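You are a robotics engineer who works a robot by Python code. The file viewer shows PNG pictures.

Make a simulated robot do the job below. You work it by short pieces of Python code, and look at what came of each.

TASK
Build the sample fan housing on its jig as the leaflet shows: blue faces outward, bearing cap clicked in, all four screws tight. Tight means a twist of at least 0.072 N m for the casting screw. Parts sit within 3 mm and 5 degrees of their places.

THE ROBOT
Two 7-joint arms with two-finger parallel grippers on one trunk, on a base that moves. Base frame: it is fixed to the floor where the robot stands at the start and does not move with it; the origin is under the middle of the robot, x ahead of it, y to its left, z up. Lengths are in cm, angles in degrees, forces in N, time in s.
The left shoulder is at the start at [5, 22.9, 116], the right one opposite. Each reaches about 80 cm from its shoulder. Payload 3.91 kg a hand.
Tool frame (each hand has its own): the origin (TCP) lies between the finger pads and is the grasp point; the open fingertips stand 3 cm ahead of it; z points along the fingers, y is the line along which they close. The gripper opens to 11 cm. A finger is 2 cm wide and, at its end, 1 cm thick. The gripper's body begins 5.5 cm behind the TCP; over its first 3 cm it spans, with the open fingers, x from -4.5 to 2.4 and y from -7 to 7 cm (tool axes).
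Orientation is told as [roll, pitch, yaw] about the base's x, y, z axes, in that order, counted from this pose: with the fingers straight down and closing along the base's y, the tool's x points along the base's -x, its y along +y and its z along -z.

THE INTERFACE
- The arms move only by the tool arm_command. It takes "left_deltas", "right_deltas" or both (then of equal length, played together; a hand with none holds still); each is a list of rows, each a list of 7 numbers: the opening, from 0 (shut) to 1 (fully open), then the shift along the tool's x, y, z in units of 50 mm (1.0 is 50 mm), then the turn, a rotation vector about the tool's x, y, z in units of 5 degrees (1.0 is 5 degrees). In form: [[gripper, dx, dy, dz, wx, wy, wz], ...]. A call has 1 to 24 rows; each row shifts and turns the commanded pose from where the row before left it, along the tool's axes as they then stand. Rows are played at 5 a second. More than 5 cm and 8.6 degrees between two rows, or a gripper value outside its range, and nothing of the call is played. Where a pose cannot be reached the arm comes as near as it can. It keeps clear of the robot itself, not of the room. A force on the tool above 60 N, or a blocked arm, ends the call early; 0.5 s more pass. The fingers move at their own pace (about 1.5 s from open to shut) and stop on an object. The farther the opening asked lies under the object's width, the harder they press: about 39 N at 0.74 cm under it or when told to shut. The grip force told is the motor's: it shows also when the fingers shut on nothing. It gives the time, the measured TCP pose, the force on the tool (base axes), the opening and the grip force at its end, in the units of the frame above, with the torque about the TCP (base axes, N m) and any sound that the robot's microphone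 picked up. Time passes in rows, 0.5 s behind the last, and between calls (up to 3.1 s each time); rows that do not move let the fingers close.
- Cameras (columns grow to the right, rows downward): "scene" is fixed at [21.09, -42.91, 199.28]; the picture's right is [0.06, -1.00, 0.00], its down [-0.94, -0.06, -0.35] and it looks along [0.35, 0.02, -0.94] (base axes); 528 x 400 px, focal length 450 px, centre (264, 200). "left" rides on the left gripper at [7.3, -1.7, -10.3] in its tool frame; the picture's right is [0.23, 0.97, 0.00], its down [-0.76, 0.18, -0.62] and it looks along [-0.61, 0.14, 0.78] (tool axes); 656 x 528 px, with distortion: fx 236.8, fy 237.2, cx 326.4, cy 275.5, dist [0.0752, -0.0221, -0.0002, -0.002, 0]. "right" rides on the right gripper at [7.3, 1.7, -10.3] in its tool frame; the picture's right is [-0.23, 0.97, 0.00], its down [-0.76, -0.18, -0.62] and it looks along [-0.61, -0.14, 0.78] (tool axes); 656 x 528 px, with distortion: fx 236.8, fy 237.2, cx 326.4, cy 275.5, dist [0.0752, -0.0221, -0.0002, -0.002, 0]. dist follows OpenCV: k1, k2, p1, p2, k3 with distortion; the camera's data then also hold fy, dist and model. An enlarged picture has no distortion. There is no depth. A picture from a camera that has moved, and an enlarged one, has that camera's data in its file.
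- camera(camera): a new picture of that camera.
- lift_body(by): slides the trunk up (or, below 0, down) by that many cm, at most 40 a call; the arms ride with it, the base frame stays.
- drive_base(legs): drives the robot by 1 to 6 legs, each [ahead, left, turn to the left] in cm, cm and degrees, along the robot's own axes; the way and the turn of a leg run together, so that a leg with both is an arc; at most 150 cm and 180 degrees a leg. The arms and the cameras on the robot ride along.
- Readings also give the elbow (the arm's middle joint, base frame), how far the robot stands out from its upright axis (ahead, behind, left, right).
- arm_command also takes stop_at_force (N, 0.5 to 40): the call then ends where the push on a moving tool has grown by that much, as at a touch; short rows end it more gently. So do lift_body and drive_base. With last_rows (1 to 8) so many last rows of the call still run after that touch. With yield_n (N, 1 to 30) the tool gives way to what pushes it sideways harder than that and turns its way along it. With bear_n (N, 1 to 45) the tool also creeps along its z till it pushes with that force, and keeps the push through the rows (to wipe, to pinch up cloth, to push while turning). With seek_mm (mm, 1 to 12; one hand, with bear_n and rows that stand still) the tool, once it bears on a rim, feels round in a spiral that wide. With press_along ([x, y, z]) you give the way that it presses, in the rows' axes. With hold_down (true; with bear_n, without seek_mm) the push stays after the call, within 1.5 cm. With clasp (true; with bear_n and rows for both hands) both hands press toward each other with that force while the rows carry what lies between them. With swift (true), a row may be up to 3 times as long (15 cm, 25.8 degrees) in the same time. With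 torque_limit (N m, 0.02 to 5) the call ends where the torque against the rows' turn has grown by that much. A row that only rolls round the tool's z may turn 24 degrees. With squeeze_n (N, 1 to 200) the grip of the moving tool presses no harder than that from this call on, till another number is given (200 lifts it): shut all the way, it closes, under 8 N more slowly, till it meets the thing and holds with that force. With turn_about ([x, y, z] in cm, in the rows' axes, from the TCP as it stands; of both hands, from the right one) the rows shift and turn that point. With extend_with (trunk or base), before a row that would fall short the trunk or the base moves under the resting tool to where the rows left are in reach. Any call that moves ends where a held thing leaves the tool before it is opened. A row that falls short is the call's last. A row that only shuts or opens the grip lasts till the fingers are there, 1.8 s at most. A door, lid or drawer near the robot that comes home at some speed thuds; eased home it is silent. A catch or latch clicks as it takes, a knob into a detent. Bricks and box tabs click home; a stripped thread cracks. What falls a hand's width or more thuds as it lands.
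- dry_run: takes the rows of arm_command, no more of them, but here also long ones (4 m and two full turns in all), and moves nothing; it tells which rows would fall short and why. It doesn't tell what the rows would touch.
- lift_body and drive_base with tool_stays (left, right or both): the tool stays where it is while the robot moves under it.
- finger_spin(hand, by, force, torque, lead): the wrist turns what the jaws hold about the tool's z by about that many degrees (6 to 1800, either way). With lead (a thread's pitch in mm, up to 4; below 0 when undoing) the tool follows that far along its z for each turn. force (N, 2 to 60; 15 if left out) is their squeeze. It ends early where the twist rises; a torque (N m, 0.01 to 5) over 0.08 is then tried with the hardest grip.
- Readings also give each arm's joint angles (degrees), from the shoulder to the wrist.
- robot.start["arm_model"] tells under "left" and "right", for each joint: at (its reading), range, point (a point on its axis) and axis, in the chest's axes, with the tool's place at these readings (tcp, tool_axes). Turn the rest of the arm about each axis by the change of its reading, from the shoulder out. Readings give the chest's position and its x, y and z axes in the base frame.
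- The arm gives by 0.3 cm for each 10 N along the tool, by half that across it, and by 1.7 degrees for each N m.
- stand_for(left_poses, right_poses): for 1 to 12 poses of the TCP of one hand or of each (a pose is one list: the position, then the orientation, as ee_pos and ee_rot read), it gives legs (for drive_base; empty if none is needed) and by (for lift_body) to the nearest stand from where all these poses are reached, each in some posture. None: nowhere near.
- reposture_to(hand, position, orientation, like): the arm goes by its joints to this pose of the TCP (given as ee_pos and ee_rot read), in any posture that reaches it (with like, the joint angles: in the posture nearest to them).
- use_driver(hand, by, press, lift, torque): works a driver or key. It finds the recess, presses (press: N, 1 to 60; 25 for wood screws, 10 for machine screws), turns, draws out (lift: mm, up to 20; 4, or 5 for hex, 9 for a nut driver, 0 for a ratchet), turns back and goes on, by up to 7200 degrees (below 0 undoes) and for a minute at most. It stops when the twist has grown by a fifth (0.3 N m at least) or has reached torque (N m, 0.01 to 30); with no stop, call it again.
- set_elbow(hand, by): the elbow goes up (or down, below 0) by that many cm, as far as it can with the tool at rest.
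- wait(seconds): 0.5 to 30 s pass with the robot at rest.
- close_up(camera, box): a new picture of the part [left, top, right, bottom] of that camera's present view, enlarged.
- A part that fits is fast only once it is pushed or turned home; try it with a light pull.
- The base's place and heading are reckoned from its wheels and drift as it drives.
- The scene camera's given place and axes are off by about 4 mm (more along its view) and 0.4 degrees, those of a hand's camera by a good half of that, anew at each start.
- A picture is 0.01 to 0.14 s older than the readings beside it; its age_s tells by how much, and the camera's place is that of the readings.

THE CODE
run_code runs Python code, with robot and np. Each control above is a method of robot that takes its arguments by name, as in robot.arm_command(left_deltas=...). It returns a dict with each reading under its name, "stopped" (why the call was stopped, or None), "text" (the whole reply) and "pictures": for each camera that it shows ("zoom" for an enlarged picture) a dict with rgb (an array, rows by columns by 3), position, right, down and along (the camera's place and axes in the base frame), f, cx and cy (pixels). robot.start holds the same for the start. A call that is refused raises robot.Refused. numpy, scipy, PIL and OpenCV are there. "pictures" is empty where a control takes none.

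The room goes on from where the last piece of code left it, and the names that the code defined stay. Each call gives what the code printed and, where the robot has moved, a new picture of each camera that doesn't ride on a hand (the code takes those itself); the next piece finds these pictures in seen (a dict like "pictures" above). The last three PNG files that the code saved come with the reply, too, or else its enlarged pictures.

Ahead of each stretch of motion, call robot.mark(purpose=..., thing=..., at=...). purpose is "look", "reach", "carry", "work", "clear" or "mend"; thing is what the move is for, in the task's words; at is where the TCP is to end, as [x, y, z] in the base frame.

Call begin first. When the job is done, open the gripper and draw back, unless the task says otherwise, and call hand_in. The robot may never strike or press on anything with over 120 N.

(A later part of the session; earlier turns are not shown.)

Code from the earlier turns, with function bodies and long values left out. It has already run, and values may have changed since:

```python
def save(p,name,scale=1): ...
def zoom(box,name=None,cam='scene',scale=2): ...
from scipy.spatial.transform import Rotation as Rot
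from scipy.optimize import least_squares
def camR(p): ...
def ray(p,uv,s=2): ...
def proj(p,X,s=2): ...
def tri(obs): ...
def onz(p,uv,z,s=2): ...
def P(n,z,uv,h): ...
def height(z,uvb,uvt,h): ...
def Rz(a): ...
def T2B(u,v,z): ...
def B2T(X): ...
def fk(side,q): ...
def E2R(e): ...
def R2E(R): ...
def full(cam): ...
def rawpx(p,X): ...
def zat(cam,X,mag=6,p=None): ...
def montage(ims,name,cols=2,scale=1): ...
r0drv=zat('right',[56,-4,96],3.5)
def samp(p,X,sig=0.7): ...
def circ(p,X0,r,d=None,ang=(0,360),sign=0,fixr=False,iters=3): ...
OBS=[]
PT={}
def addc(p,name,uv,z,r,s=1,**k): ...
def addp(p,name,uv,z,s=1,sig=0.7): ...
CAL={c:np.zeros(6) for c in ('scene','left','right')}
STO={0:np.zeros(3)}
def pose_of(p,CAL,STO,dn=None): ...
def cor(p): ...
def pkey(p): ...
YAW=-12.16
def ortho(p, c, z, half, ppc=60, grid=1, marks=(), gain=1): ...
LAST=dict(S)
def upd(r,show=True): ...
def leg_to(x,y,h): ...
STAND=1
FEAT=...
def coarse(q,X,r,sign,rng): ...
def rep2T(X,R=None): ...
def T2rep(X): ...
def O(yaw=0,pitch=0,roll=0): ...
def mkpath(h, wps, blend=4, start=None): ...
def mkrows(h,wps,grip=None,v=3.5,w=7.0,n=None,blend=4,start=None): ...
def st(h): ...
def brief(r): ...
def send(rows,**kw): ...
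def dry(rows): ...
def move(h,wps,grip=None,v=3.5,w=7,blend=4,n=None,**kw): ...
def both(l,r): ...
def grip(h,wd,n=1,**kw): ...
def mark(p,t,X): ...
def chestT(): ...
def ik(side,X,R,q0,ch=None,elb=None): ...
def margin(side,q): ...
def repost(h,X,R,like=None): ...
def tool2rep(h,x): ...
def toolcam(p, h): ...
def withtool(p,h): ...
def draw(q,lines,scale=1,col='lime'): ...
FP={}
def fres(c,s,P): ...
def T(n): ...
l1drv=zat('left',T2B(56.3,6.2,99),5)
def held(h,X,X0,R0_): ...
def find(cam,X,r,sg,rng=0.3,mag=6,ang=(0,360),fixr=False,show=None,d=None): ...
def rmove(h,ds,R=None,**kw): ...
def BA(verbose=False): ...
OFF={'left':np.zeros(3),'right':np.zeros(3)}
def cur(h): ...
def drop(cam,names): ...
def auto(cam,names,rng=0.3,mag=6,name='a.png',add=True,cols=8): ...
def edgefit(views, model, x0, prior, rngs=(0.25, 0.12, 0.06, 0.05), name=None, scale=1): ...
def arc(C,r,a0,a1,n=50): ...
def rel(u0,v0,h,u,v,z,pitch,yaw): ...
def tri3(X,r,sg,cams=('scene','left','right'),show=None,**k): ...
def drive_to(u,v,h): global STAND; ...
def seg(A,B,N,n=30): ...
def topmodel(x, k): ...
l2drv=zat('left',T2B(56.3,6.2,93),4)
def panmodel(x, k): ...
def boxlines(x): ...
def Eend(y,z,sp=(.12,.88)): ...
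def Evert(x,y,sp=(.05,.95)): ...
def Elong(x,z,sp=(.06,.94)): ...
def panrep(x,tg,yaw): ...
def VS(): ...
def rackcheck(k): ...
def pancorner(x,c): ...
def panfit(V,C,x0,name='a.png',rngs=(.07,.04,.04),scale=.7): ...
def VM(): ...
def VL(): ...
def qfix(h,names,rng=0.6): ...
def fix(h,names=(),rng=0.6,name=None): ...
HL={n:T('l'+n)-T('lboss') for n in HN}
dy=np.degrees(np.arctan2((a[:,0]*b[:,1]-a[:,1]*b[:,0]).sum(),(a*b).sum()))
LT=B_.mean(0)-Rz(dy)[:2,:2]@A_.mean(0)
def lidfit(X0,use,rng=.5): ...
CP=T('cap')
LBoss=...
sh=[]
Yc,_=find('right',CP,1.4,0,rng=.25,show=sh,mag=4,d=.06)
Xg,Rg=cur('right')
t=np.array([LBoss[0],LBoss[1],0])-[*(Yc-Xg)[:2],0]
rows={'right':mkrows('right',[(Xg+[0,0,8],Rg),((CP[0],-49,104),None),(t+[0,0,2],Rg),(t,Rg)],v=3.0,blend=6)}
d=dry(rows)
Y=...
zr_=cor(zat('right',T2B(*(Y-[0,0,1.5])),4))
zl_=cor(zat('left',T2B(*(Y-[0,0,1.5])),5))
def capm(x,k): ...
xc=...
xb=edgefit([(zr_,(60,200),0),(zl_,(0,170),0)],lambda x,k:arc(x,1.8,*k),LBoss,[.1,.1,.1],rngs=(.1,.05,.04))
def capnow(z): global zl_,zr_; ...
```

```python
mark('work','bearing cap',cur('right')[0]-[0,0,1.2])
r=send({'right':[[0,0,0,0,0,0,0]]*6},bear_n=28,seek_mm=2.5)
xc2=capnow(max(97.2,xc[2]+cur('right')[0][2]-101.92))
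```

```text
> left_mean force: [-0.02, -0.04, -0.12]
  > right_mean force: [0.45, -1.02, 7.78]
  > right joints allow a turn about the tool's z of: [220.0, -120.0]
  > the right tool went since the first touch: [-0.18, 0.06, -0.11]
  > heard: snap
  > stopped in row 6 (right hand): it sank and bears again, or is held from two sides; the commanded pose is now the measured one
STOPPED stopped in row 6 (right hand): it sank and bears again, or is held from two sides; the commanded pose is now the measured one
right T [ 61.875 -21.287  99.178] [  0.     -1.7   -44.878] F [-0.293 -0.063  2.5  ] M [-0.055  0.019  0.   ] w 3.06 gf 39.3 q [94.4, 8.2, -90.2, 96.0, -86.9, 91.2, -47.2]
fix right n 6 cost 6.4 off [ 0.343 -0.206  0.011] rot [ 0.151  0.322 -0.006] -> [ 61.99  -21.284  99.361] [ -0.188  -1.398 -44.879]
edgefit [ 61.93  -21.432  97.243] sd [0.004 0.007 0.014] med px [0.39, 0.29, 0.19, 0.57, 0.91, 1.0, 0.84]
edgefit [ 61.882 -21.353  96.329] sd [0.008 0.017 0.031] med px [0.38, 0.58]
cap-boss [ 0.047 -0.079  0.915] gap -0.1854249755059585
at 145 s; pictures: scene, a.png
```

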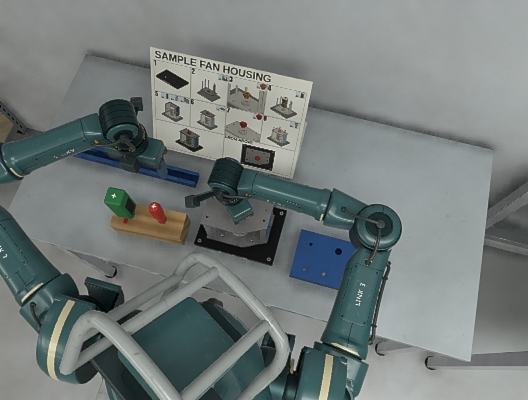

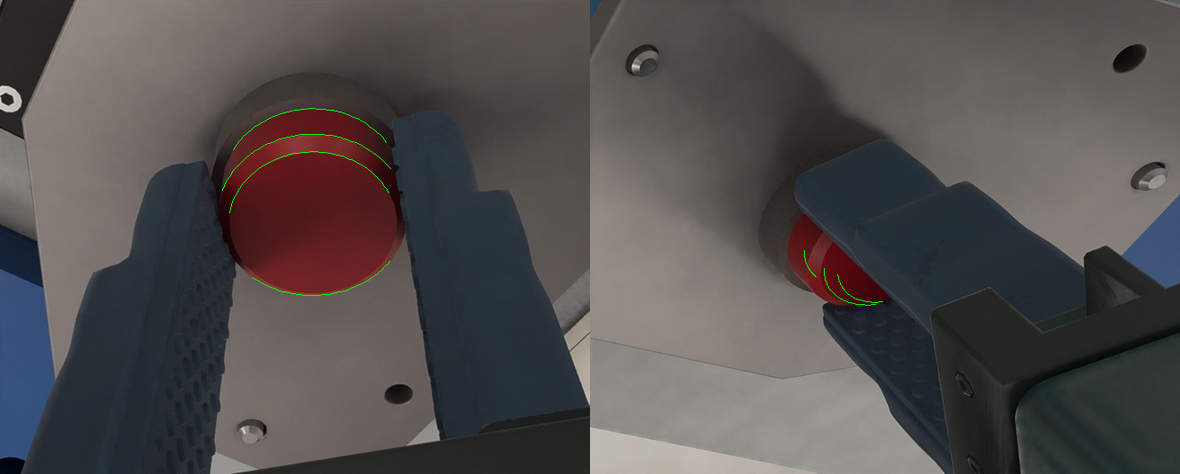

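```python
X,R=cur('right')
rows=mkrows('right',[(X+[0,0,.3],R)],v=.15)+[[0,0,0,0,0,0,0]]*3
r=send({'right':rows})
qfix('left',['jNL','jFL','jFR'],0.6);xc2=capnow(97.3)
```

```text
> left_mean force: [-0.54, -0.51, -0.21]
  > right_mean force: [0.25, 0.07, -4.11]
  > right joints allow a turn about the tool's z of: [220.0, -120.0]
right T [ 61.961 -21.341  99.601] [ -0.1    -1.7   -44.878] F [-0.468 -0.203 -3.6  ] M [-0.013  0.059  0.01 ] w 3.06 gf 38.4 q [94.5, 8.2, -90.1, 96.0, -86.7, 91.3, -47.2]
fix left n 3 cost 1.8 off [ 0.021 -0.349  0.022] rot [-0.113  0.002 -0.026] -> [ 62.64   -1.292 109.682] [   0.011    0.021 -179.704]
fix right n 6 cost 7.6 off [ 0.255 -0.386 -0.122] rot [-0.087  0.332  0.1  ] -> [ 61.873 -21.521  99.468] [ -0.426  -1.592 -44.768]
edgefit [ 61.886 -21.33   97.495] sd [0.004 0.008 0.014] med px [0.46, 0.4, 0.3, 1.71, 0.6, 0.65, 0.47]
edgefit [ 61.881 -21.324  96.429] sd [0.007 0.014 0.026] med px [0.43, 0.39]
cap-boss [ 0.004 -0.006  1.066] gap -0.03418999116900645
at 147 s; pictures: scene, a.png
```

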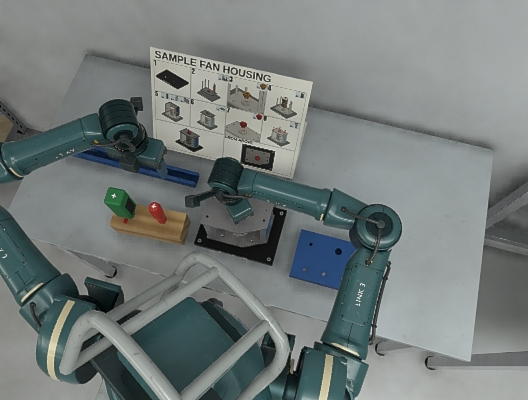

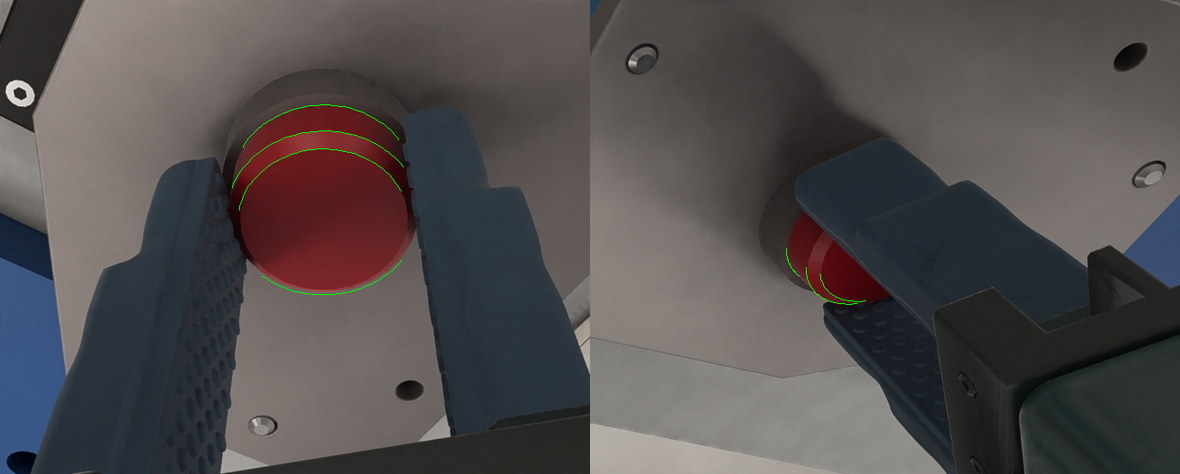

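```python
r=rmove('right',[(0,0,-.4)],v=.15)
X,R=cur('right');mark('clear','bearing cap',(66,-62,102));r=grip('right',5.0)
X,R=cur('right')
rows={'right':mkrows('right',[(X+[0,0,4.5],R),((64,-40,104),None),((66,-62,102),O(-5))],v=3.0,blend=4)}
d=dry(rows)
if 'every row' in d['text']: send(rows)
qfix('left',['jNL','jFL','jFR'],0.6)
xl=lidfit(np.array([LT[0],LT[1],96.13]),dict(scene=['LF','RF','BL','BR'],left=['LF','BL','BR','RF']),rng=.3)
q1=cor(l1drv);q2=cor(l2drv);q3=cor(zat('scene',T2B(56.3,6.2,97),6));q4=cor(r0drv)
def drvlines(c,a=2.0,z0=102.2,z1=92):
    L=[[T2B(c[0]+sx*a,c[1]+sy*a,z) for sx,sy in [(1,1),(1,-1),(-1,-1),(-1,1),(1,1)]] for z in (z0,z1)];return L+[[T2B(c[0],c[1],z0),T2B(c[0],c[1],87)]]
montage([draw(q,drvlines((56.3,6.2))) for q in (q1,q2,q3,q4)],'b.png')
```

```text
> right joints allow a turn about the tool's z of: [220.0, -120.0]
right T [ 61.798 -21.404  99.208] [  0.     -1.7   -44.878] F [-0.474 -1.125  1.6  ] M [-0.024  0.015  0.02 ] w 3.06 gf 39.1 q [94.4, 8.2, -90.2, 96.1, -87.0, 91.2, -47.2]
  > left_mean force: [0.41, 0.02, -0.36]
  > right_mean force: [0.09, -0.36, 0.75]
  > right joints allow a turn about the tool's z of: [220.0, -120.0]
right T [ 61.85  -21.557  98.958] [  0.     -1.7   -44.878] F [ 0.433 -0.111 -0.8  ] M [ 0.014 -0.017  0.02 ] w 5.03 gf 0.1 q [94.2, 8.2, -90.4, 96.1, -87.2, 91.0, -47.2]
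dry: every row is in reach
  > right joints allow a turn about the tool's z of: [310.0, -30.0]
right T [ 66.045 -61.706 102.288] [-0.2    0.3   -5.178] F [-0.335  0.132 -0.4  ] M [ 0.022 -0.006 -0.02 ] w 5.03 gf 0.0 q [92.0, 69.1, -82.9, 102.9, -87.2, 98.8, -140.8]
fix left n 3 cost 1.9 off [ 0.018 -0.356  0.024] rot [-0.108 -0.    -0.024] -> [ 62.606  -1.295 109.684] [   0.006    0.122 -179.702]
lid [ 61.824 -21.425  96.208  -0.05    0.051  -0.141] res [0.438 0.318 0.39  0.425 0.347 0.759 0.573 0.119]
LB [-0.023 -0.029  0.879]
RB [-0.048 -0.033  0.891]
at 152 s; pictures: scene, a.png, b.png
```

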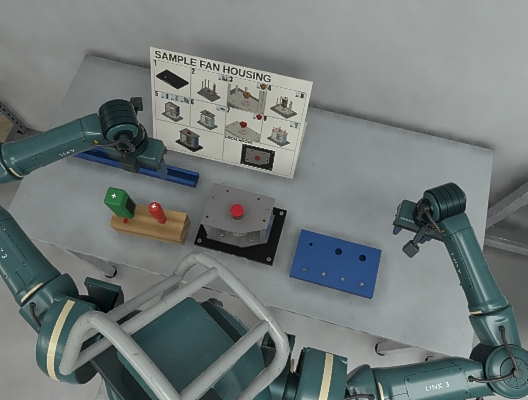

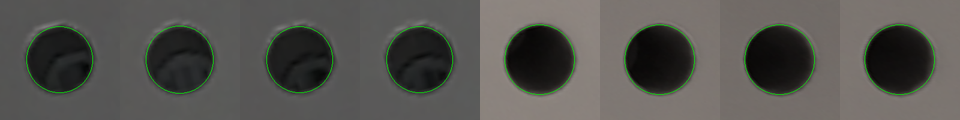

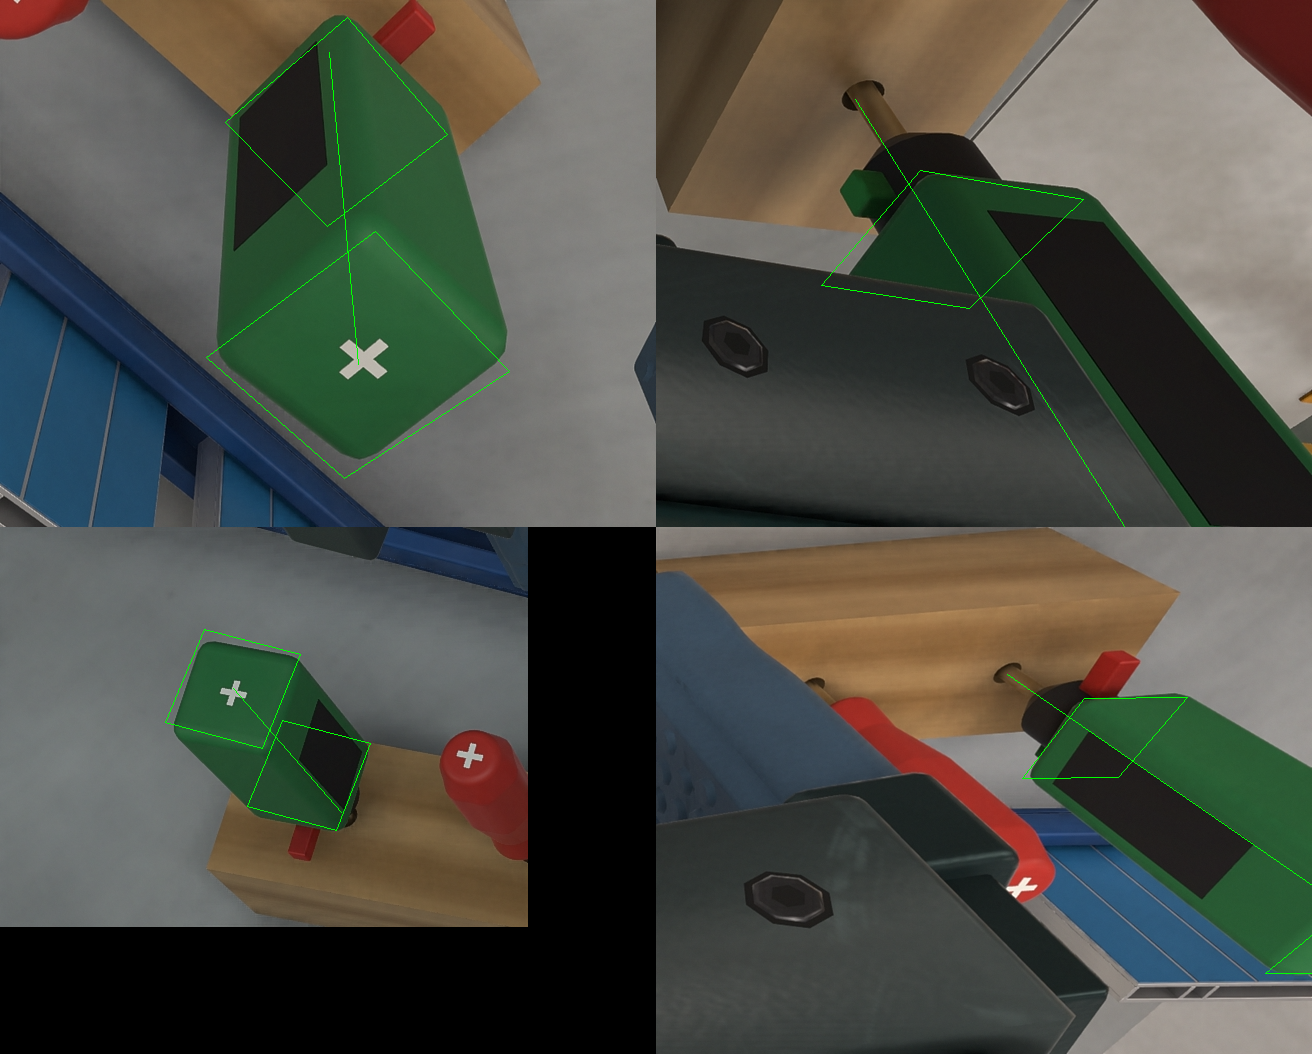

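```python
D=B2T(tri([(q1,(363.5,358.5),1),(q3,(233.5,165.5),1)])[0]);print(D, B2T(tri([(q2,(863-656,95),1),(q4,(1007-656,673-527),1)])[0]))
print('pad',B2T(tri([(q1,(327,164),1),(q3,(300,760-527),1),(q4,(1253-656,845-527),1)])[0]),B2T(tri([(q1,(234,251),1),(q3,(319,700-527),1),(q4,(1203-656,899-527),1)])[0]),B2T(tri([(q1,(317,43),1),(q4,(1089-656,731-527),1)])[0]))
montage([ortho(q1,D,D[2],3,70),ortho(q3,D,D[2],3,70)],'a.png')
```

```text
[ 56.126   6.106 102.259] [56.199  6.033 87.03 ]
pad [54.876  3.678 99.682] [57.427  3.88  99.697] [54.966  3.813 93.212]
at 152 s; pictures: a.png
```

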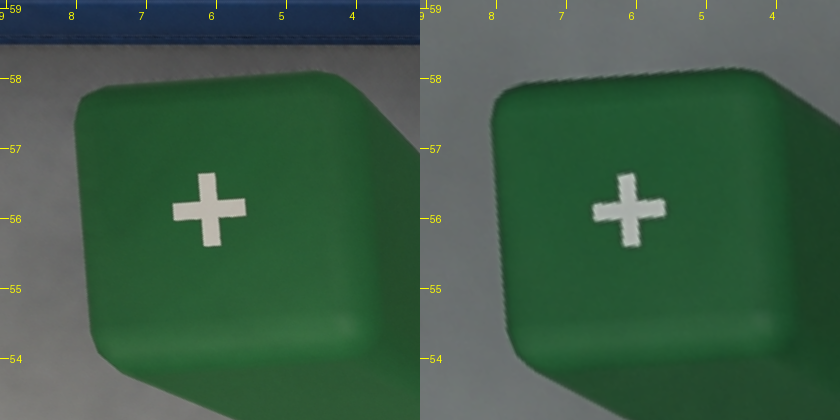

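```python
mark('reach','electric driver',(D[0],D[1],97.5))
rows={'left':mkrows('left',[((D[0],D[1],109),O(184.3)),((D[0],D[1],106.0),O(184.3))],grip=6.8,v=2.0,blend=2)}
d=dry({'left':rows['left']+[[.6,0,0,.85,0,0,0]]*2})
if 'every row' in d['text']:
    send(rows);qfix('left',['jNL','jFL','jFR'],0.6)
    q=cor(zat('left',T2B(*D),3.5));X,R=cur('left');montage([full('left'),ortho(q,D,D[2],3,80,marks=[(X[0],X[1],.1)])],'a.png')
```

```text
dry: every row is in reach
  > left joints allow a turn about the tool's z of: [220.0, -120.0]
left T [ 56.224   6.229 105.984] [  -0.3     -0.1   -175.678] F [-0.65   0.167 -0.2  ] M [-0.012  0.008  0.03 ] w 6.77 gf 0.1 q [117.5, 76.8, -101.4, 125.2, -76.0, 99.3, 53.0]
left jFR [0.303 0.424] r 0.509 e 0.025 sc 0.02 BAD
fix left n 2 cost 1.6 off [ 0.038 -0.32   0.013] rot [-0.283  0.045  0.058] -> [ 56.243   6.264 105.973] [  -0.014   -0.106 -175.621]
at 154 s; pictures: scene, a.png
```

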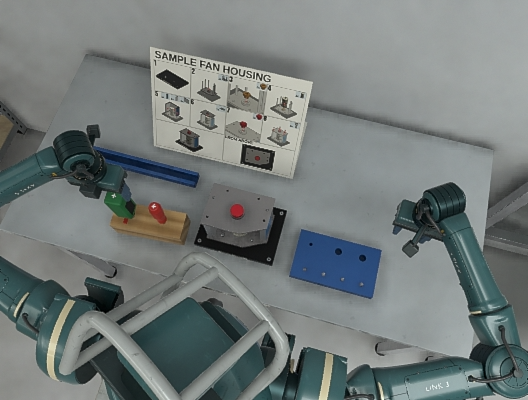

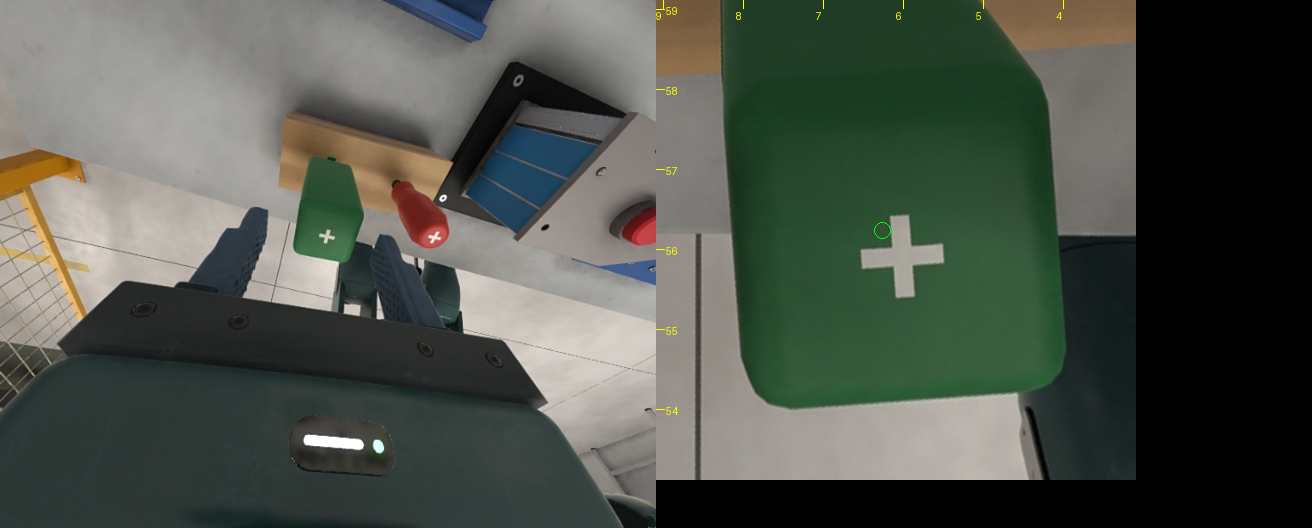

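```python
r=rmove('left',[(-.28,-.23,-1.2),(-.28,-.23,-8.35)],v=1.8)
r=grip('left',0,squeeze_n=200)
qfix('left',['jNL','jFL'],0.6);XD,RD=cur('left');save(full('left'),'a.png')
print(LAST['trunk travel left (down, up)'])
```

```text
> left joints allow a turn about the tool's z of: [220.0, -110.0]
left T [55.995  5.936 97.653] [  -0.3     -0.2   -175.878] F [ 1.215  0.057 -0.7  ] M [ 0.002 -0.01  -0.01 ] w 6.77 gf 0.0 q [106.7, 78.5, -106.6, 128.7, -87.6, 88.1, 53.8]
  > left_mean force: [0.02, 0.09, 0.0]
  > right_mean force: [-0.07, -0.08, -0.08]
  > left joints allow a turn about the tool's z of: [220.0, -110.0]
left T [56.003  5.948 97.683] [  -0.3     -0.1   -175.878] F [0.447 0.301 0.6  ] M [-0.007  0.08   0.01 ] w 4.17 gf 38.8 q [106.7, 78.5, -106.5, 128.7, -87.6, 88.1, 53.8]
fix left n 2 cost 2.1 off [ 0.13  -0.356  0.031] rot [-0.284 -0.074  0.012] -> [56.096  5.913 97.701] [  -0.029    0.013 -175.867]
[-38.0, 12.3]
at 157 s; pictures: scene, a.png
```

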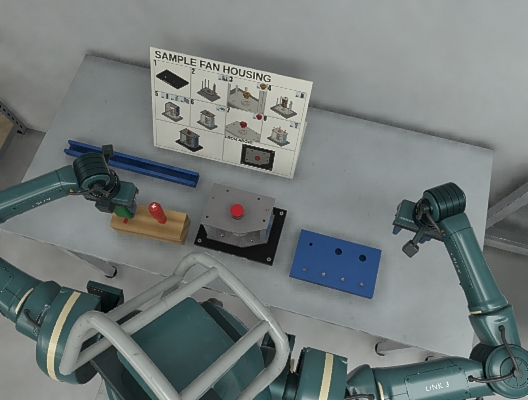

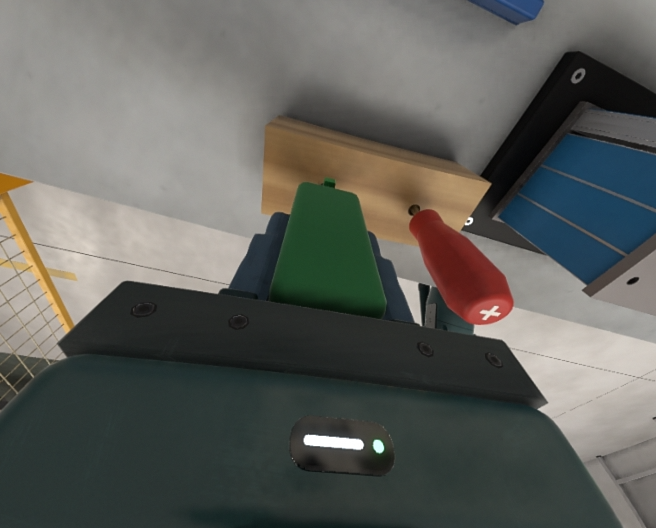

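```python
mark('carry','electric driver',XD+[0,0,9])
r=robot.lift_body(by=9);brief(r);st('left');st('right')
qfix('left',['jNL','jFL'],0.6);X,R=cur('left')
zl_=cor(zat('left',T2B(*(X+R@[0,0,14])),6));zs=cor(zat('scene',T2B(*(X+R@[0,0,12])),6))
montage([draw(q,[T2B(*(X+R@[0,0,z])) for z in (15,17)],1) for q in (zl_,zs)],'a.png',2,1.2)
```

```text
left T [ 56.031   5.879 106.631] [  -0.2     -0.1   -175.878] F [-0.042  0.196 -2.8  ] M [-0.029 -0.006 -0.02 ] w 4.17 gf 39.1 q [111.9, 78.2, -111.8, 128.8, -86.9, 87.2, 53.8]
right T [ 65.963 -61.754 111.038] [-0.3    0.3   -5.178] F [-0.287  0.859  0.   ] M [-0.015 -0.024 -0.02 ] w 5.03 gf 0.0 q [94.5, 69.1, -85.7, 102.9, -86.5, 98.2, -140.7]
fix left n 2 cost 1.6 off [ 0.023 -0.32  -0.003] rot [-0.264  0.07   0.076] -> [ 55.924   5.914 106.597] [   0.071   -0.132 -175.802]
at 159 s; pictures: scene, a.png
```

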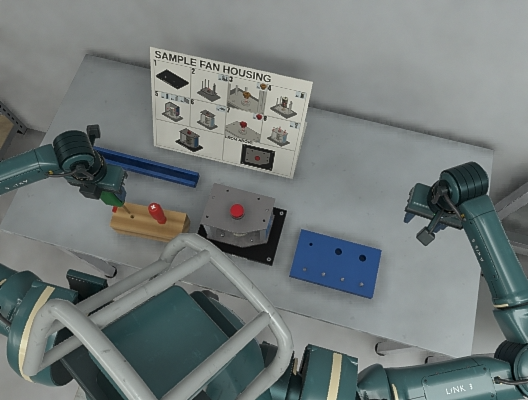

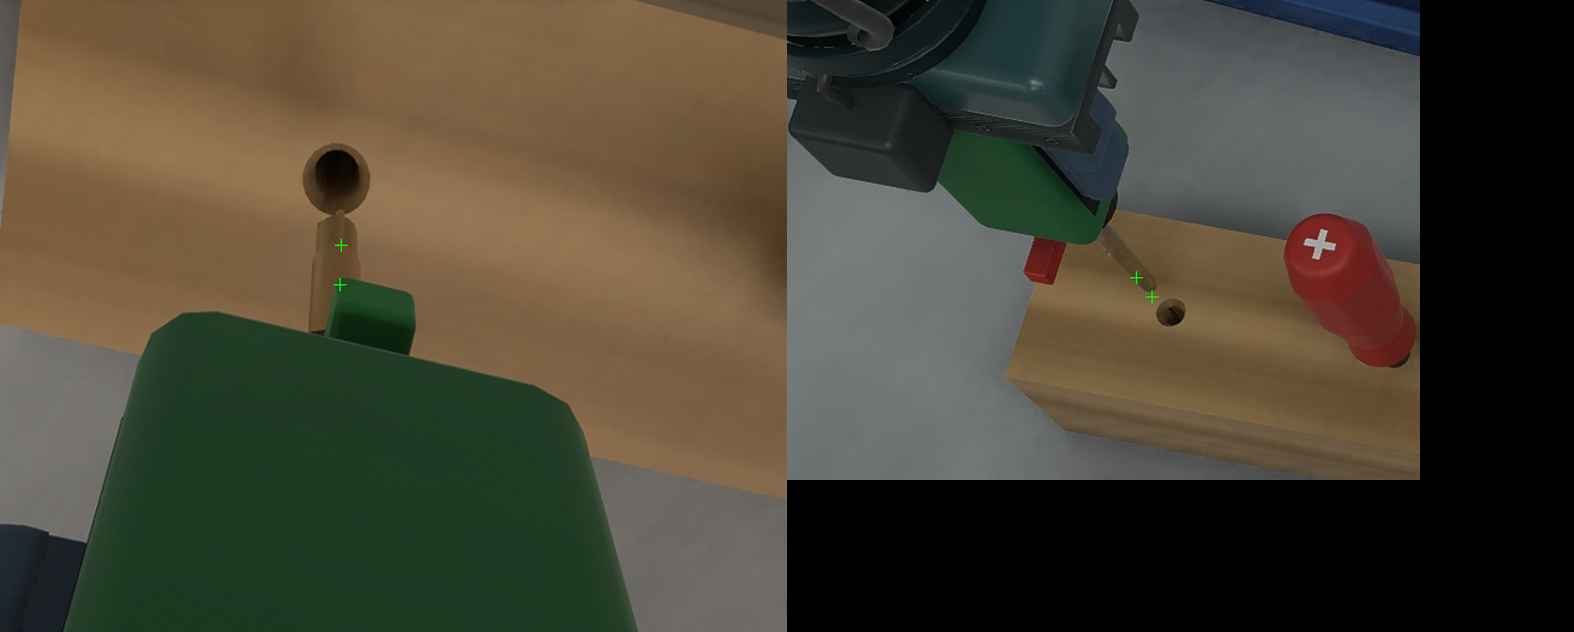

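```python
tip,e=tri([(zl_,(340,210),1.2),(zs,(366,292.5),1.2)]);TIP=R.T@(B2T(tip)-X);print(B2T(tip),e,TIP)
HOLE,e=tri([(zl_,(336.5,178),1.2),(zs,(384,312),1.2)]);HOLE=B2T(HOLE);print(HOLE,e)
ch=(np.array([14.5,-40,124.9]),np.eye(3));ql_=LAST['left_joint angles']
for X_,y in [((45,-12,107),184),((55.4,-41,101),184),((55.4,-56,101),184),((55.4,-50,116),184),((59,-14.6,113),184),((66.8,-17.4,116),184),((66.8,-25.4,113),184),((56,6,98),184)]:
    ql_=ik('left',X_,O(y),ql_,ch,elb=(X_[2]+19-125)/2+3);print(X_,ql_.round(),margin('left',ql_))
S0=T('s0');print([T('s%d'%i) for i in range(4)])
```

```text
[56.191  6.066 89.124] [0.069 0.069] [ 0.318 -0.154 17.472]
[56.144  6.063 86.942] [0.006 0.006]
(45, -12, 107) [ 119.   76. -118.  137.  -86.   85.   63.] (6, 4)
(55.4, -41, 101) [  92.   13. -101.   97.  -90.   80.   88.] (35, 6)
(55.4, -56, 101) [  92.  -15. -102.   67.  -83.   79.   85.] (7, 2)
(55.4, -50, 116) [105.  -3. -89.  79. -75.  93.  86.] (20, 2)
(59, -14.6, 113) [ 111.   54. -103.  105.  -78.   90.   54.] (24, 6)
(66.8, -17.4, 116) [ 110.   40. -101.   83.  -75.   93.   46.] (21, 6)
(66.8, -25.4, 113) [104.  30. -99.  82. -78.  90.  55.] (24, 6)
(56, 6, 98) [ 85.  79. -98.  96. -92.  77.  22.] (38, 6)
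[array([ 55.42 , -40.909,  83.014]), array([ 55.407, -45.899,  83.013]), array([ 55.393, -50.889,  83.014]), array([ 55.381, -55.887,  83.013])]
at 159 s; pictures: none, as the robot has not moved
```

```python
mark('carry','electric driver',(S0[0],S0[1],101.5))
r=rmove('left',[(-3.6,0,.6)],v=1.6)
drive_to(14.5,-43,-4)
def standfix():
    ob=[o for o in OBS if o[0]['cam']!='scene' and o[0]['stand']==STAND]
    def f(s):
        r=[]
        for p,n,uv,sg in ob:
            o,R=pose_of(p,CAL,{STAND:s});X=(PT[n]-o)@R;r.append((X[:2]/X[2]*p['f']+[p['cx']-.5,p['cy']-.5]-uv)*X[2]/p['f']/.1)
        return np.concatenate(r+[(s-STO[STAND])/[1,1,.5]])
    STO[STAND]=least_squares(f,STO[STAND],loss='soft_l1').x;print('stand',STO[STAND])
auto('left',['jNL','jNR','s0','s1'],1.2,name='a.png');auto('right',['s0','s1','s2','s3','jNR'],1.2,name=None);standfix()
montage([full('left'),full('right')],'b.png')
```

```text
> left joints allow a turn about the tool's z of: [220.0, -110.0]
left T [ 52.282   5.881 107.327] [  -0.3     -0.1   -175.878] F [-0.132 -0.335 -2.9  ] M [-0.026  0.025  0.   ] w 4.17 gf 38.7 q [113.0, 84.2, -109.9, 136.3, -86.4, 90.7, 55.8]
[-7.024492314134947, -17.896871523397238, -4.021763121661143]
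robot [ 14.398 -42.96    0.   ] [5.18, -44.92, -15.7]
left T [ 46.646 -13.442 107.36 ] [  -0.2     -0.2   -179.978] F [ 0.699 -0.872 -3.2  ] M [0.006 0.022 0.03 ] w 4.17 gf 38.8 q [112.9, 84.2, -109.9, 136.1, -86.4, 90.6, 55.7]
right T [ 55.497 -81.696 111.23 ] [-0.3    0.1   -9.178] F [ 0.008 -0.51  -0.4  ] M [0.   0.   0.03] w 5.03 gf 0.0 q [94.5, 69.1, -85.6, 102.9, -86.5, 98.3, -140.7]
left jNL [-0.201  0.256] r 0.477 e 0.003 sc 1.00 
left jNR [-0.187  0.321] r 0.476 e 0.004 sc 1.00 
left s0 [-0.182  0.356] r 0.363 e 0.005 sc 0.81 
left s1 [-0.175  0.377] r 0.362 e 0.008 sc 0.80 
s0 outside
right s1 [-0.006 -0.215] r 0.431 e 0.013 sc 0.63 BAD
right s2 [-0.009 -0.199] r 0.430 e 0.010 sc 0.74 BAD
right s3 [-0.016 -0.195] r 0.425 e 0.008 sc 0.80 BAD
right jNR [-0.059 -1.056] r 0.417 e 0.026 sc 0.00 BAD
stand [ 0.017 -0.678 -0.266]
at 162 s; pictures: scene, a.png, b.png
```

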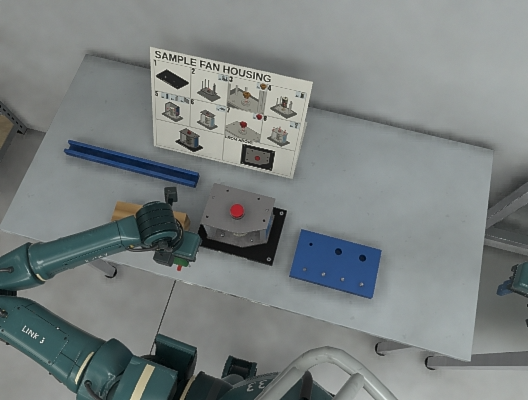

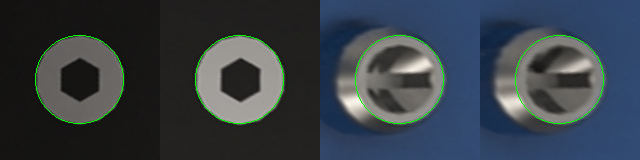

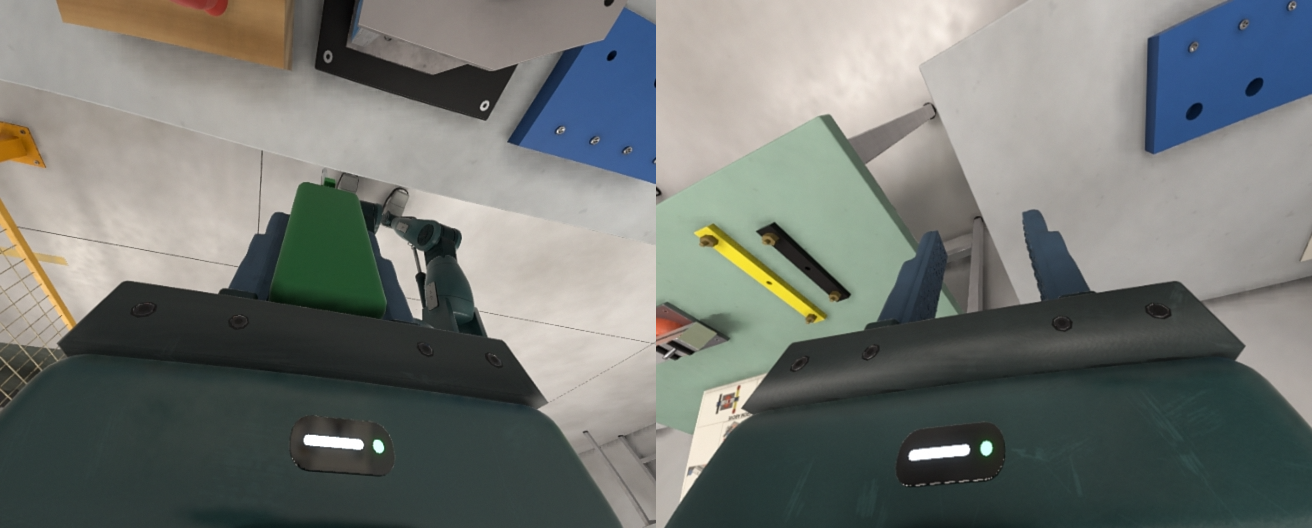

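```python
fix('left');OFF['left']*=1
def tcpfor(tip,R=None): return np.array(tip,float)-(O(180) if R is None else R)@TIP
t=tcpfor(S0+[0,0,.9]);mark('reach','casting screw',t)
rows={'left':mkrows('left',[((48,-30,107),None),(t+[0,0,4],O(180)),(t,O(180))],v=2.8,blend=5)}
d=dry(rows)
def tipview(target,z=None,cams=('left','scene'),name='a.png',sc=4,half=70):
    X,R=cur('left');tp=X+R@TIP;ims=[];qs={}
    for c in cams:
        q=cor(zat(c,T2B(*tp),6,cor(full(c))));c0=proj(q,T2B(*(tp+target)/2),1).round().astype(int);hf=half if c!='scene' else half*2//3
        x0,y0=max(c0[0]-hf,0),max(c0[1]-hf,0);q2={k:v for k,v in q.items() if not k.startswith('_f')};q2.update(rgb=q['rgb'][y0:y0+2*hf,x0:x0+2*hf].copy(),cx=q['cx']-x0,cy=q['cy']-y0)
        s=sc*half/hf;qs[c]=(q2,s);ims.append(draw(q2,[T2B(*tp),T2B(*target)],s))
    montage(ims,name,3);print('tip',tp,'tip-target',tp-target);return qs
if 'every row' in d['text']:
    send(rows);qfix('left',['jNR','s1','s2','s3','tRF'],0.6);qs=tipview(S0)
```

```text
fix left n 4 cost 0.3 off [-0.005  0.069  0.116] rot [-0.01   0.009 -0.012] -> [ 46.843 -13.688 107.476] [ -0.189  -0.206 179.982]
dry: every row is in reach
  > left joints allow a turn about the tool's z of: [250.0, -100.0]
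left T [ 55.297 -41.064 101.246] [  -0.1      0.2   -179.806] F [ 0.433 -0.111 -3.4  ] M [-0.02  -0.004  0.02 ] w 4.17 gf 38.9 q [98.3, 22.4, -107.4, 105.9, -86.6, 74.4, 86.0]
fix left n 5 cost 2.7 off [0.132 0.141 0.163] rot [-0.1    0.287 -0.032] -> [ 55.434 -40.992 101.293] [   0.057   -0.06  -179.838]
tip [ 55.733 -40.855  83.82 ] tip-target [0.313 0.054 0.807]
at 165 s; pictures: scene, a.png
```

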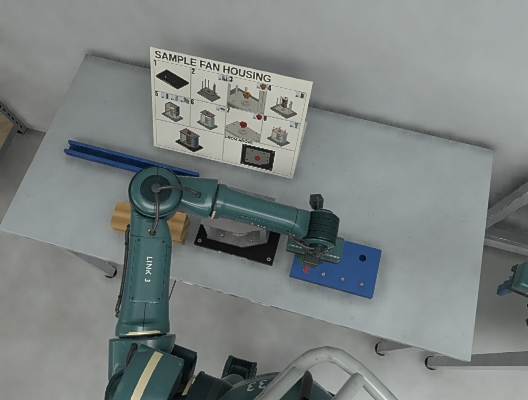

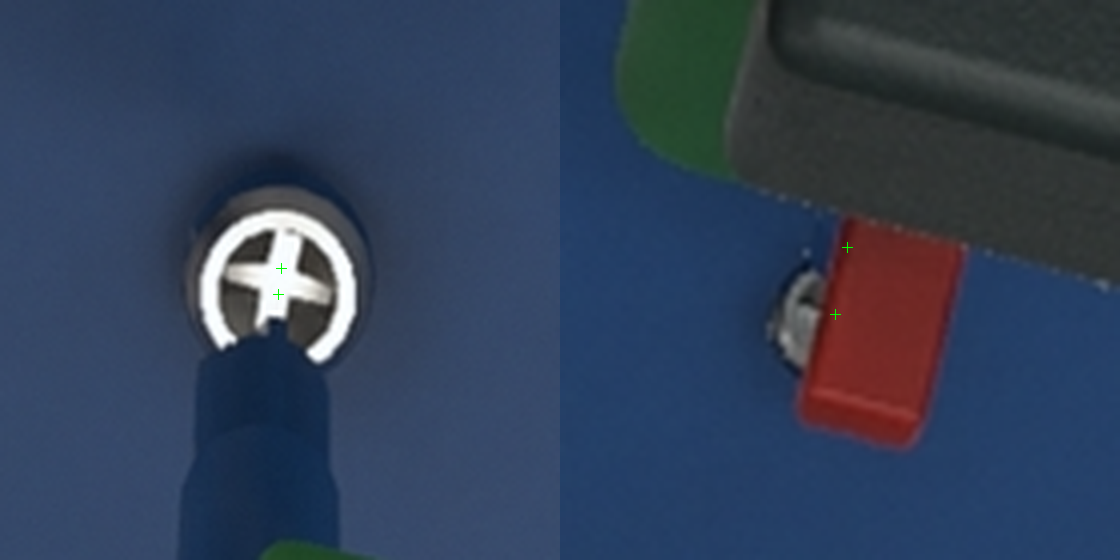

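```python
def camray(q,uv,s): o,d=ray(q,uv,s);v=camR(q).T@d;return v/v[2]
print(camray(zl_,(340,210),1.2),camray(qs['left'][0],(275,320),4))
r=robot.camera(camera='left');print(r.keys(),r['text'])
p=r['pictures']['left'];Rt=E2R(LAST['left_ee_rot']);print(Rt.T@(p['position']-LAST['left_ee_pos']),Rot.from_matrix(Rt.T@camR(p)).as_euler('xyz',degrees=True))
p=FP['left',1];print(p['tool'][1].T@(p['position']-p['tool'][0]),Rot.from_matrix(p['tool'][1].T@camR(p)).as_euler('xyz',degrees=True))
X,R=cur('left');a=cor(zat('left',T2B(*(X+R@[0,0,14])),6));b=zoom([546,0,656,88],None,'right');b['cam']='right';b['stand']=STAND
print(a['cx'],a['cy'],a['f'],zl_['cx'],zl_['cy'],zl_['f'])
montage([zl_,a,b],'a.png',3,.85)
```

```text
[-0.005 -0.449  1.   ] [-0.005 -0.448  1.   ]
dict_keys(['stopped', 'text', 'taken', 'pictures']) taken
[  7.117  -1.678 -10.412] [-38.589  -0.039  76.941]
[  7.324  -1.536 -10.45 ] [-38.466  -0.014  76.884]
296.9 836.8 1435.0 290.7 819.3 1435.0
at 165 s; pictures: a.png
```

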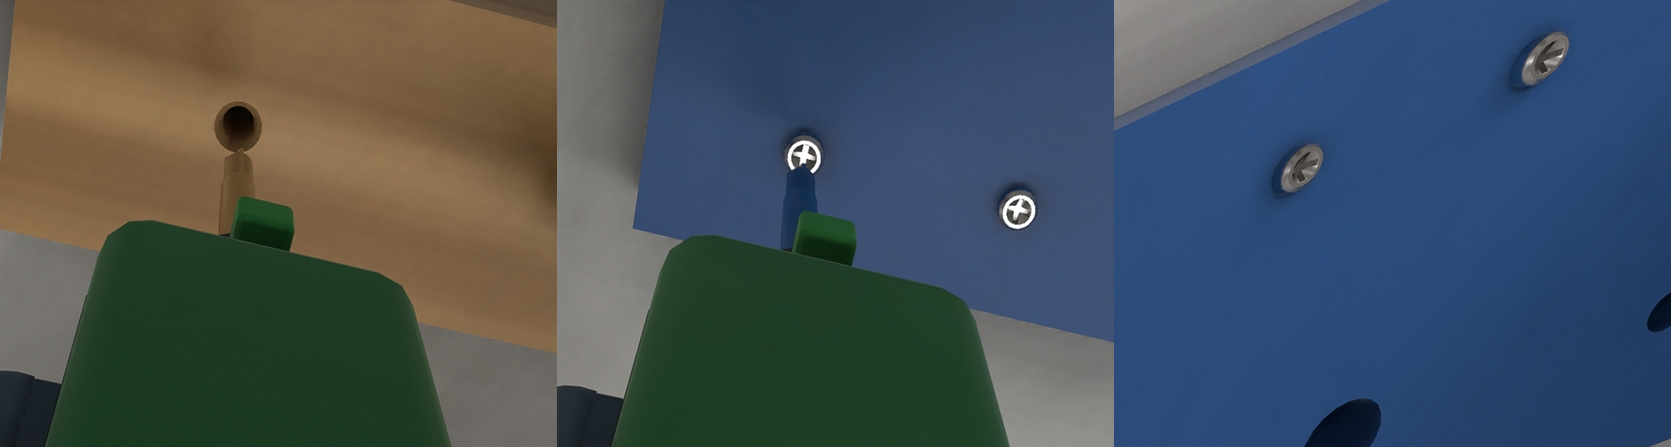

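```python
dep=((tip-zl_['position'])@camR(zl_))[2];TIPC=np.array([-0.005,-0.4472,1.0])*dep;print(dep)
def tipnow():
    q=cor(full('left'));return B2T(q['position']+camR(q)@TIPC)
RCT=Rot.from_euler('xyz',[-38.5,-0.02,76.88],degrees=True).as_matrix()@Rot.from_rotvec(np.radians(CAL['left'][3:])).as_matrix()
def axisnow():
    q=cor(full('left'));return Rz(-YAW)@camR(q)@RCT.T
def tipview(target,cams=('left','scene'),name='a.png',sc=3,half=80):
    tp=tipnow();ims=[];qs={}
    for c in cams:
        q=cor(zat(c,T2B(*tp),6,cor(full(c))));c0=proj(q,T2B(*(tp+target)/2),1).round().astype(int);hf=half if c!='scene' else half*2//3
        x0,y0=min(max(c0[0]-hf,0),q['rgb'].shape[1]-2*hf),min(max(c0[1]-hf,0),q['rgb'].shape[0]-2*hf);q2={k:v for k,v in q.items() if not k.startswith('_f')};q2.update(rgb=q['rgb'][y0:y0+2*hf,x0:x0+2*hf].copy(),cx=q['cx']-x0,cy=q['cy']-y0)
        s=sc*half/hf;qs[c]=(q2,s);ims.append(draw(q2,[T2B(*tp),T2B(*target)],s))
    if name: montage(ims,name,3)
    print('tip',tp,'tip-target',tp-target,'axis',R2E(axisnow()));return qs
qfix('left',['s0'],0.2);qs=tipview(S0,('left',))
```

```text
26.0919790920175
fix left n 6 cost 3.0 off [0.132 0.13  0.167] rot [-0.073  0.284 -0.034] -> [ 55.434 -41.003 101.297] [   0.03    -0.063 -179.84 ]
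tip [ 55.511 -40.867  83.95 ] tip-target [0.091 0.043 0.936] axis [   0.031   -0.154 -179.901]
at 165 s; pictures: a.png
```

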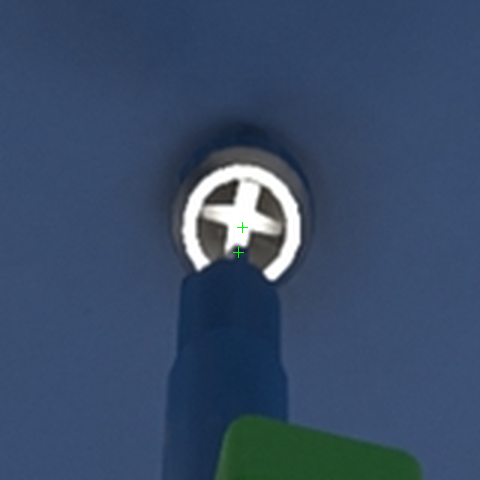

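```python
r=robot.use_driver(hand='left',by=360,press=6,lift=20);brief(r);st('left')
qfix('left',['jNR','s1','s2','s3','tRF'],0.6);qs=tipview(S0,('left','scene'))
```

```text
> turned: 0.0
  > stopped: the bit has found no recess
left T [ 55.64  -41.205 100.287] [ -0.5    -0.7   113.994] F [ 0.558  0.734 -3.1  ] M [ 0.024 -0.015  0.02 ] w 4.17 gf 38.8 q [94.1, 22.0, -104.8, 104.5, -89.8, 77.1, 20.0]
left jNR [-0.318 -0.471] r 0.459 e 0.021 sc 0.22 BAD
left tRF [ 0.219 -0.476] r 0.290 e 0.019 sc 0.37 BAD
fix left n 2 cost 2.0 off [-0.227  0.247  0.146] rot [ 0.196  0.152 -0.066] -> [ 55.281 -41.088 100.266] [ -0.391  -0.923 113.926]
tip [ 55.426 -41.151  82.768] tip-target [ 0.007 -0.242 -0.246] axis [ -0.351  -0.904 113.892]
at 259 s; pictures: scene, a.png
```

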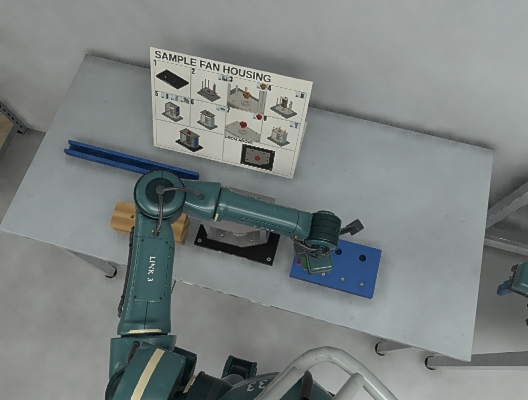

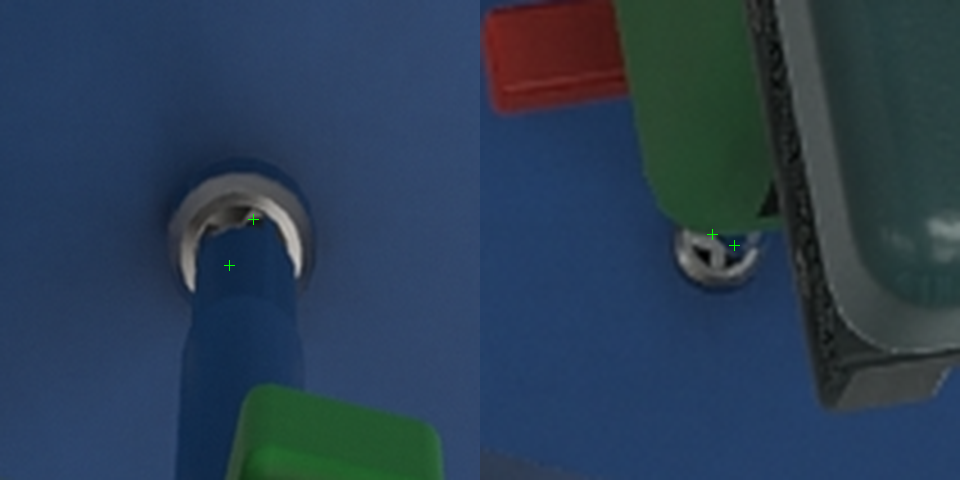

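```python
print(r['text'])
drop('left',list(PT));fix('left',['s1','s2','s3','jNR','jNL','tRF','tLF','s0'],0.9,name='c.png')
tp=tipnow();print(tp)
montage([full('left'),zat('left',T2B(*tp),6)],'a.png')
qs=tipview(S0,('left','scene'),name='b.png',sc=5,half=60)
```

```text
clock: 258.7
left_ee_pos: [45.62, -51.47, 100.12]
left_ee_rot: [-0.5, -0.7, 102.1]
left_force: [0.7, 0.6, -3.1]
left_ft_torque: [0.02, -0.02, 0.02]
left_width: 4.17
left_grip_force: 38.8
left_joint angles: [94.1, 22.0, -104.8, 104.5, -89.8, 77.1, 20.0]
left_elbow: [47.37, -22.64, 126.19]
right_ee_pos: [37.4, -91.31, 111.23]
right_ee_rot: [-0.3, 0.1, -21.1]
right_force: [0.0, 0.5, -0.3]
right_ft_torque: [0.01, 0.02, 0.0]
right_width: 5.03
right_grip_force: 0.0
right_joint angles: [94.7, 69.1, -85.5, 102.9, -86.4, 98.5, -140.7]
right_elbow: [8.58, -98.53, 125.66]
trunk travel left (down, up): [-46.6, 3.7]
robot x, y, heading: [5.16, -44.94, -15.7]
stands out: [48.3, 29.5, 38.7, 57.4]
chest position: [5.33, -44.55, 124.58]
chest axes: [[0.9618, -0.2738, -0.0002], [0.2738, 0.9618, 0.0], [0.0002, 0.0, 1.0]]
turned: 0.0
stopped: the bit has found no recess
left s1 [ 0.307 -0.305] r 0.362 e 0.002 sc 1.00 
left s2 [ 0.313 -0.279] r 0.363 e 0.002 sc 1.00 
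s3 outside
left jNR [-0.207 -0.881] r 0.456 e 0.033 sc 0.23 BAD
left jNL [-0.11   0.537] r 0.458 e 0.020 sc 0.03 BAD
left tRF [ 0.193 -0.471] r 0.305 e 0.016 sc 0.37 BAD
left tLF [ 0.22  -0.232] r 0.346 e 0.022 sc 0.03 BAD
left s0 [ 0.34  -0.484] r 0.388 e 0.014 sc 0.52 
fix left n 3 cost 16.1 off [-0.19   0.177  0.56 ] rot [0.537 0.099 0.052] -> [ 55.318 -41.158 100.68 ] [ -0.514  -1.246 114.046]
[ 55.458 -41.116  83.181]
tip [ 55.458 -41.116  83.181] tip-target [ 0.038 -0.207  0.167] axis [ -0.475  -1.226 114.012]
at 259 s; pictures: c.png, a.png, b.png
```

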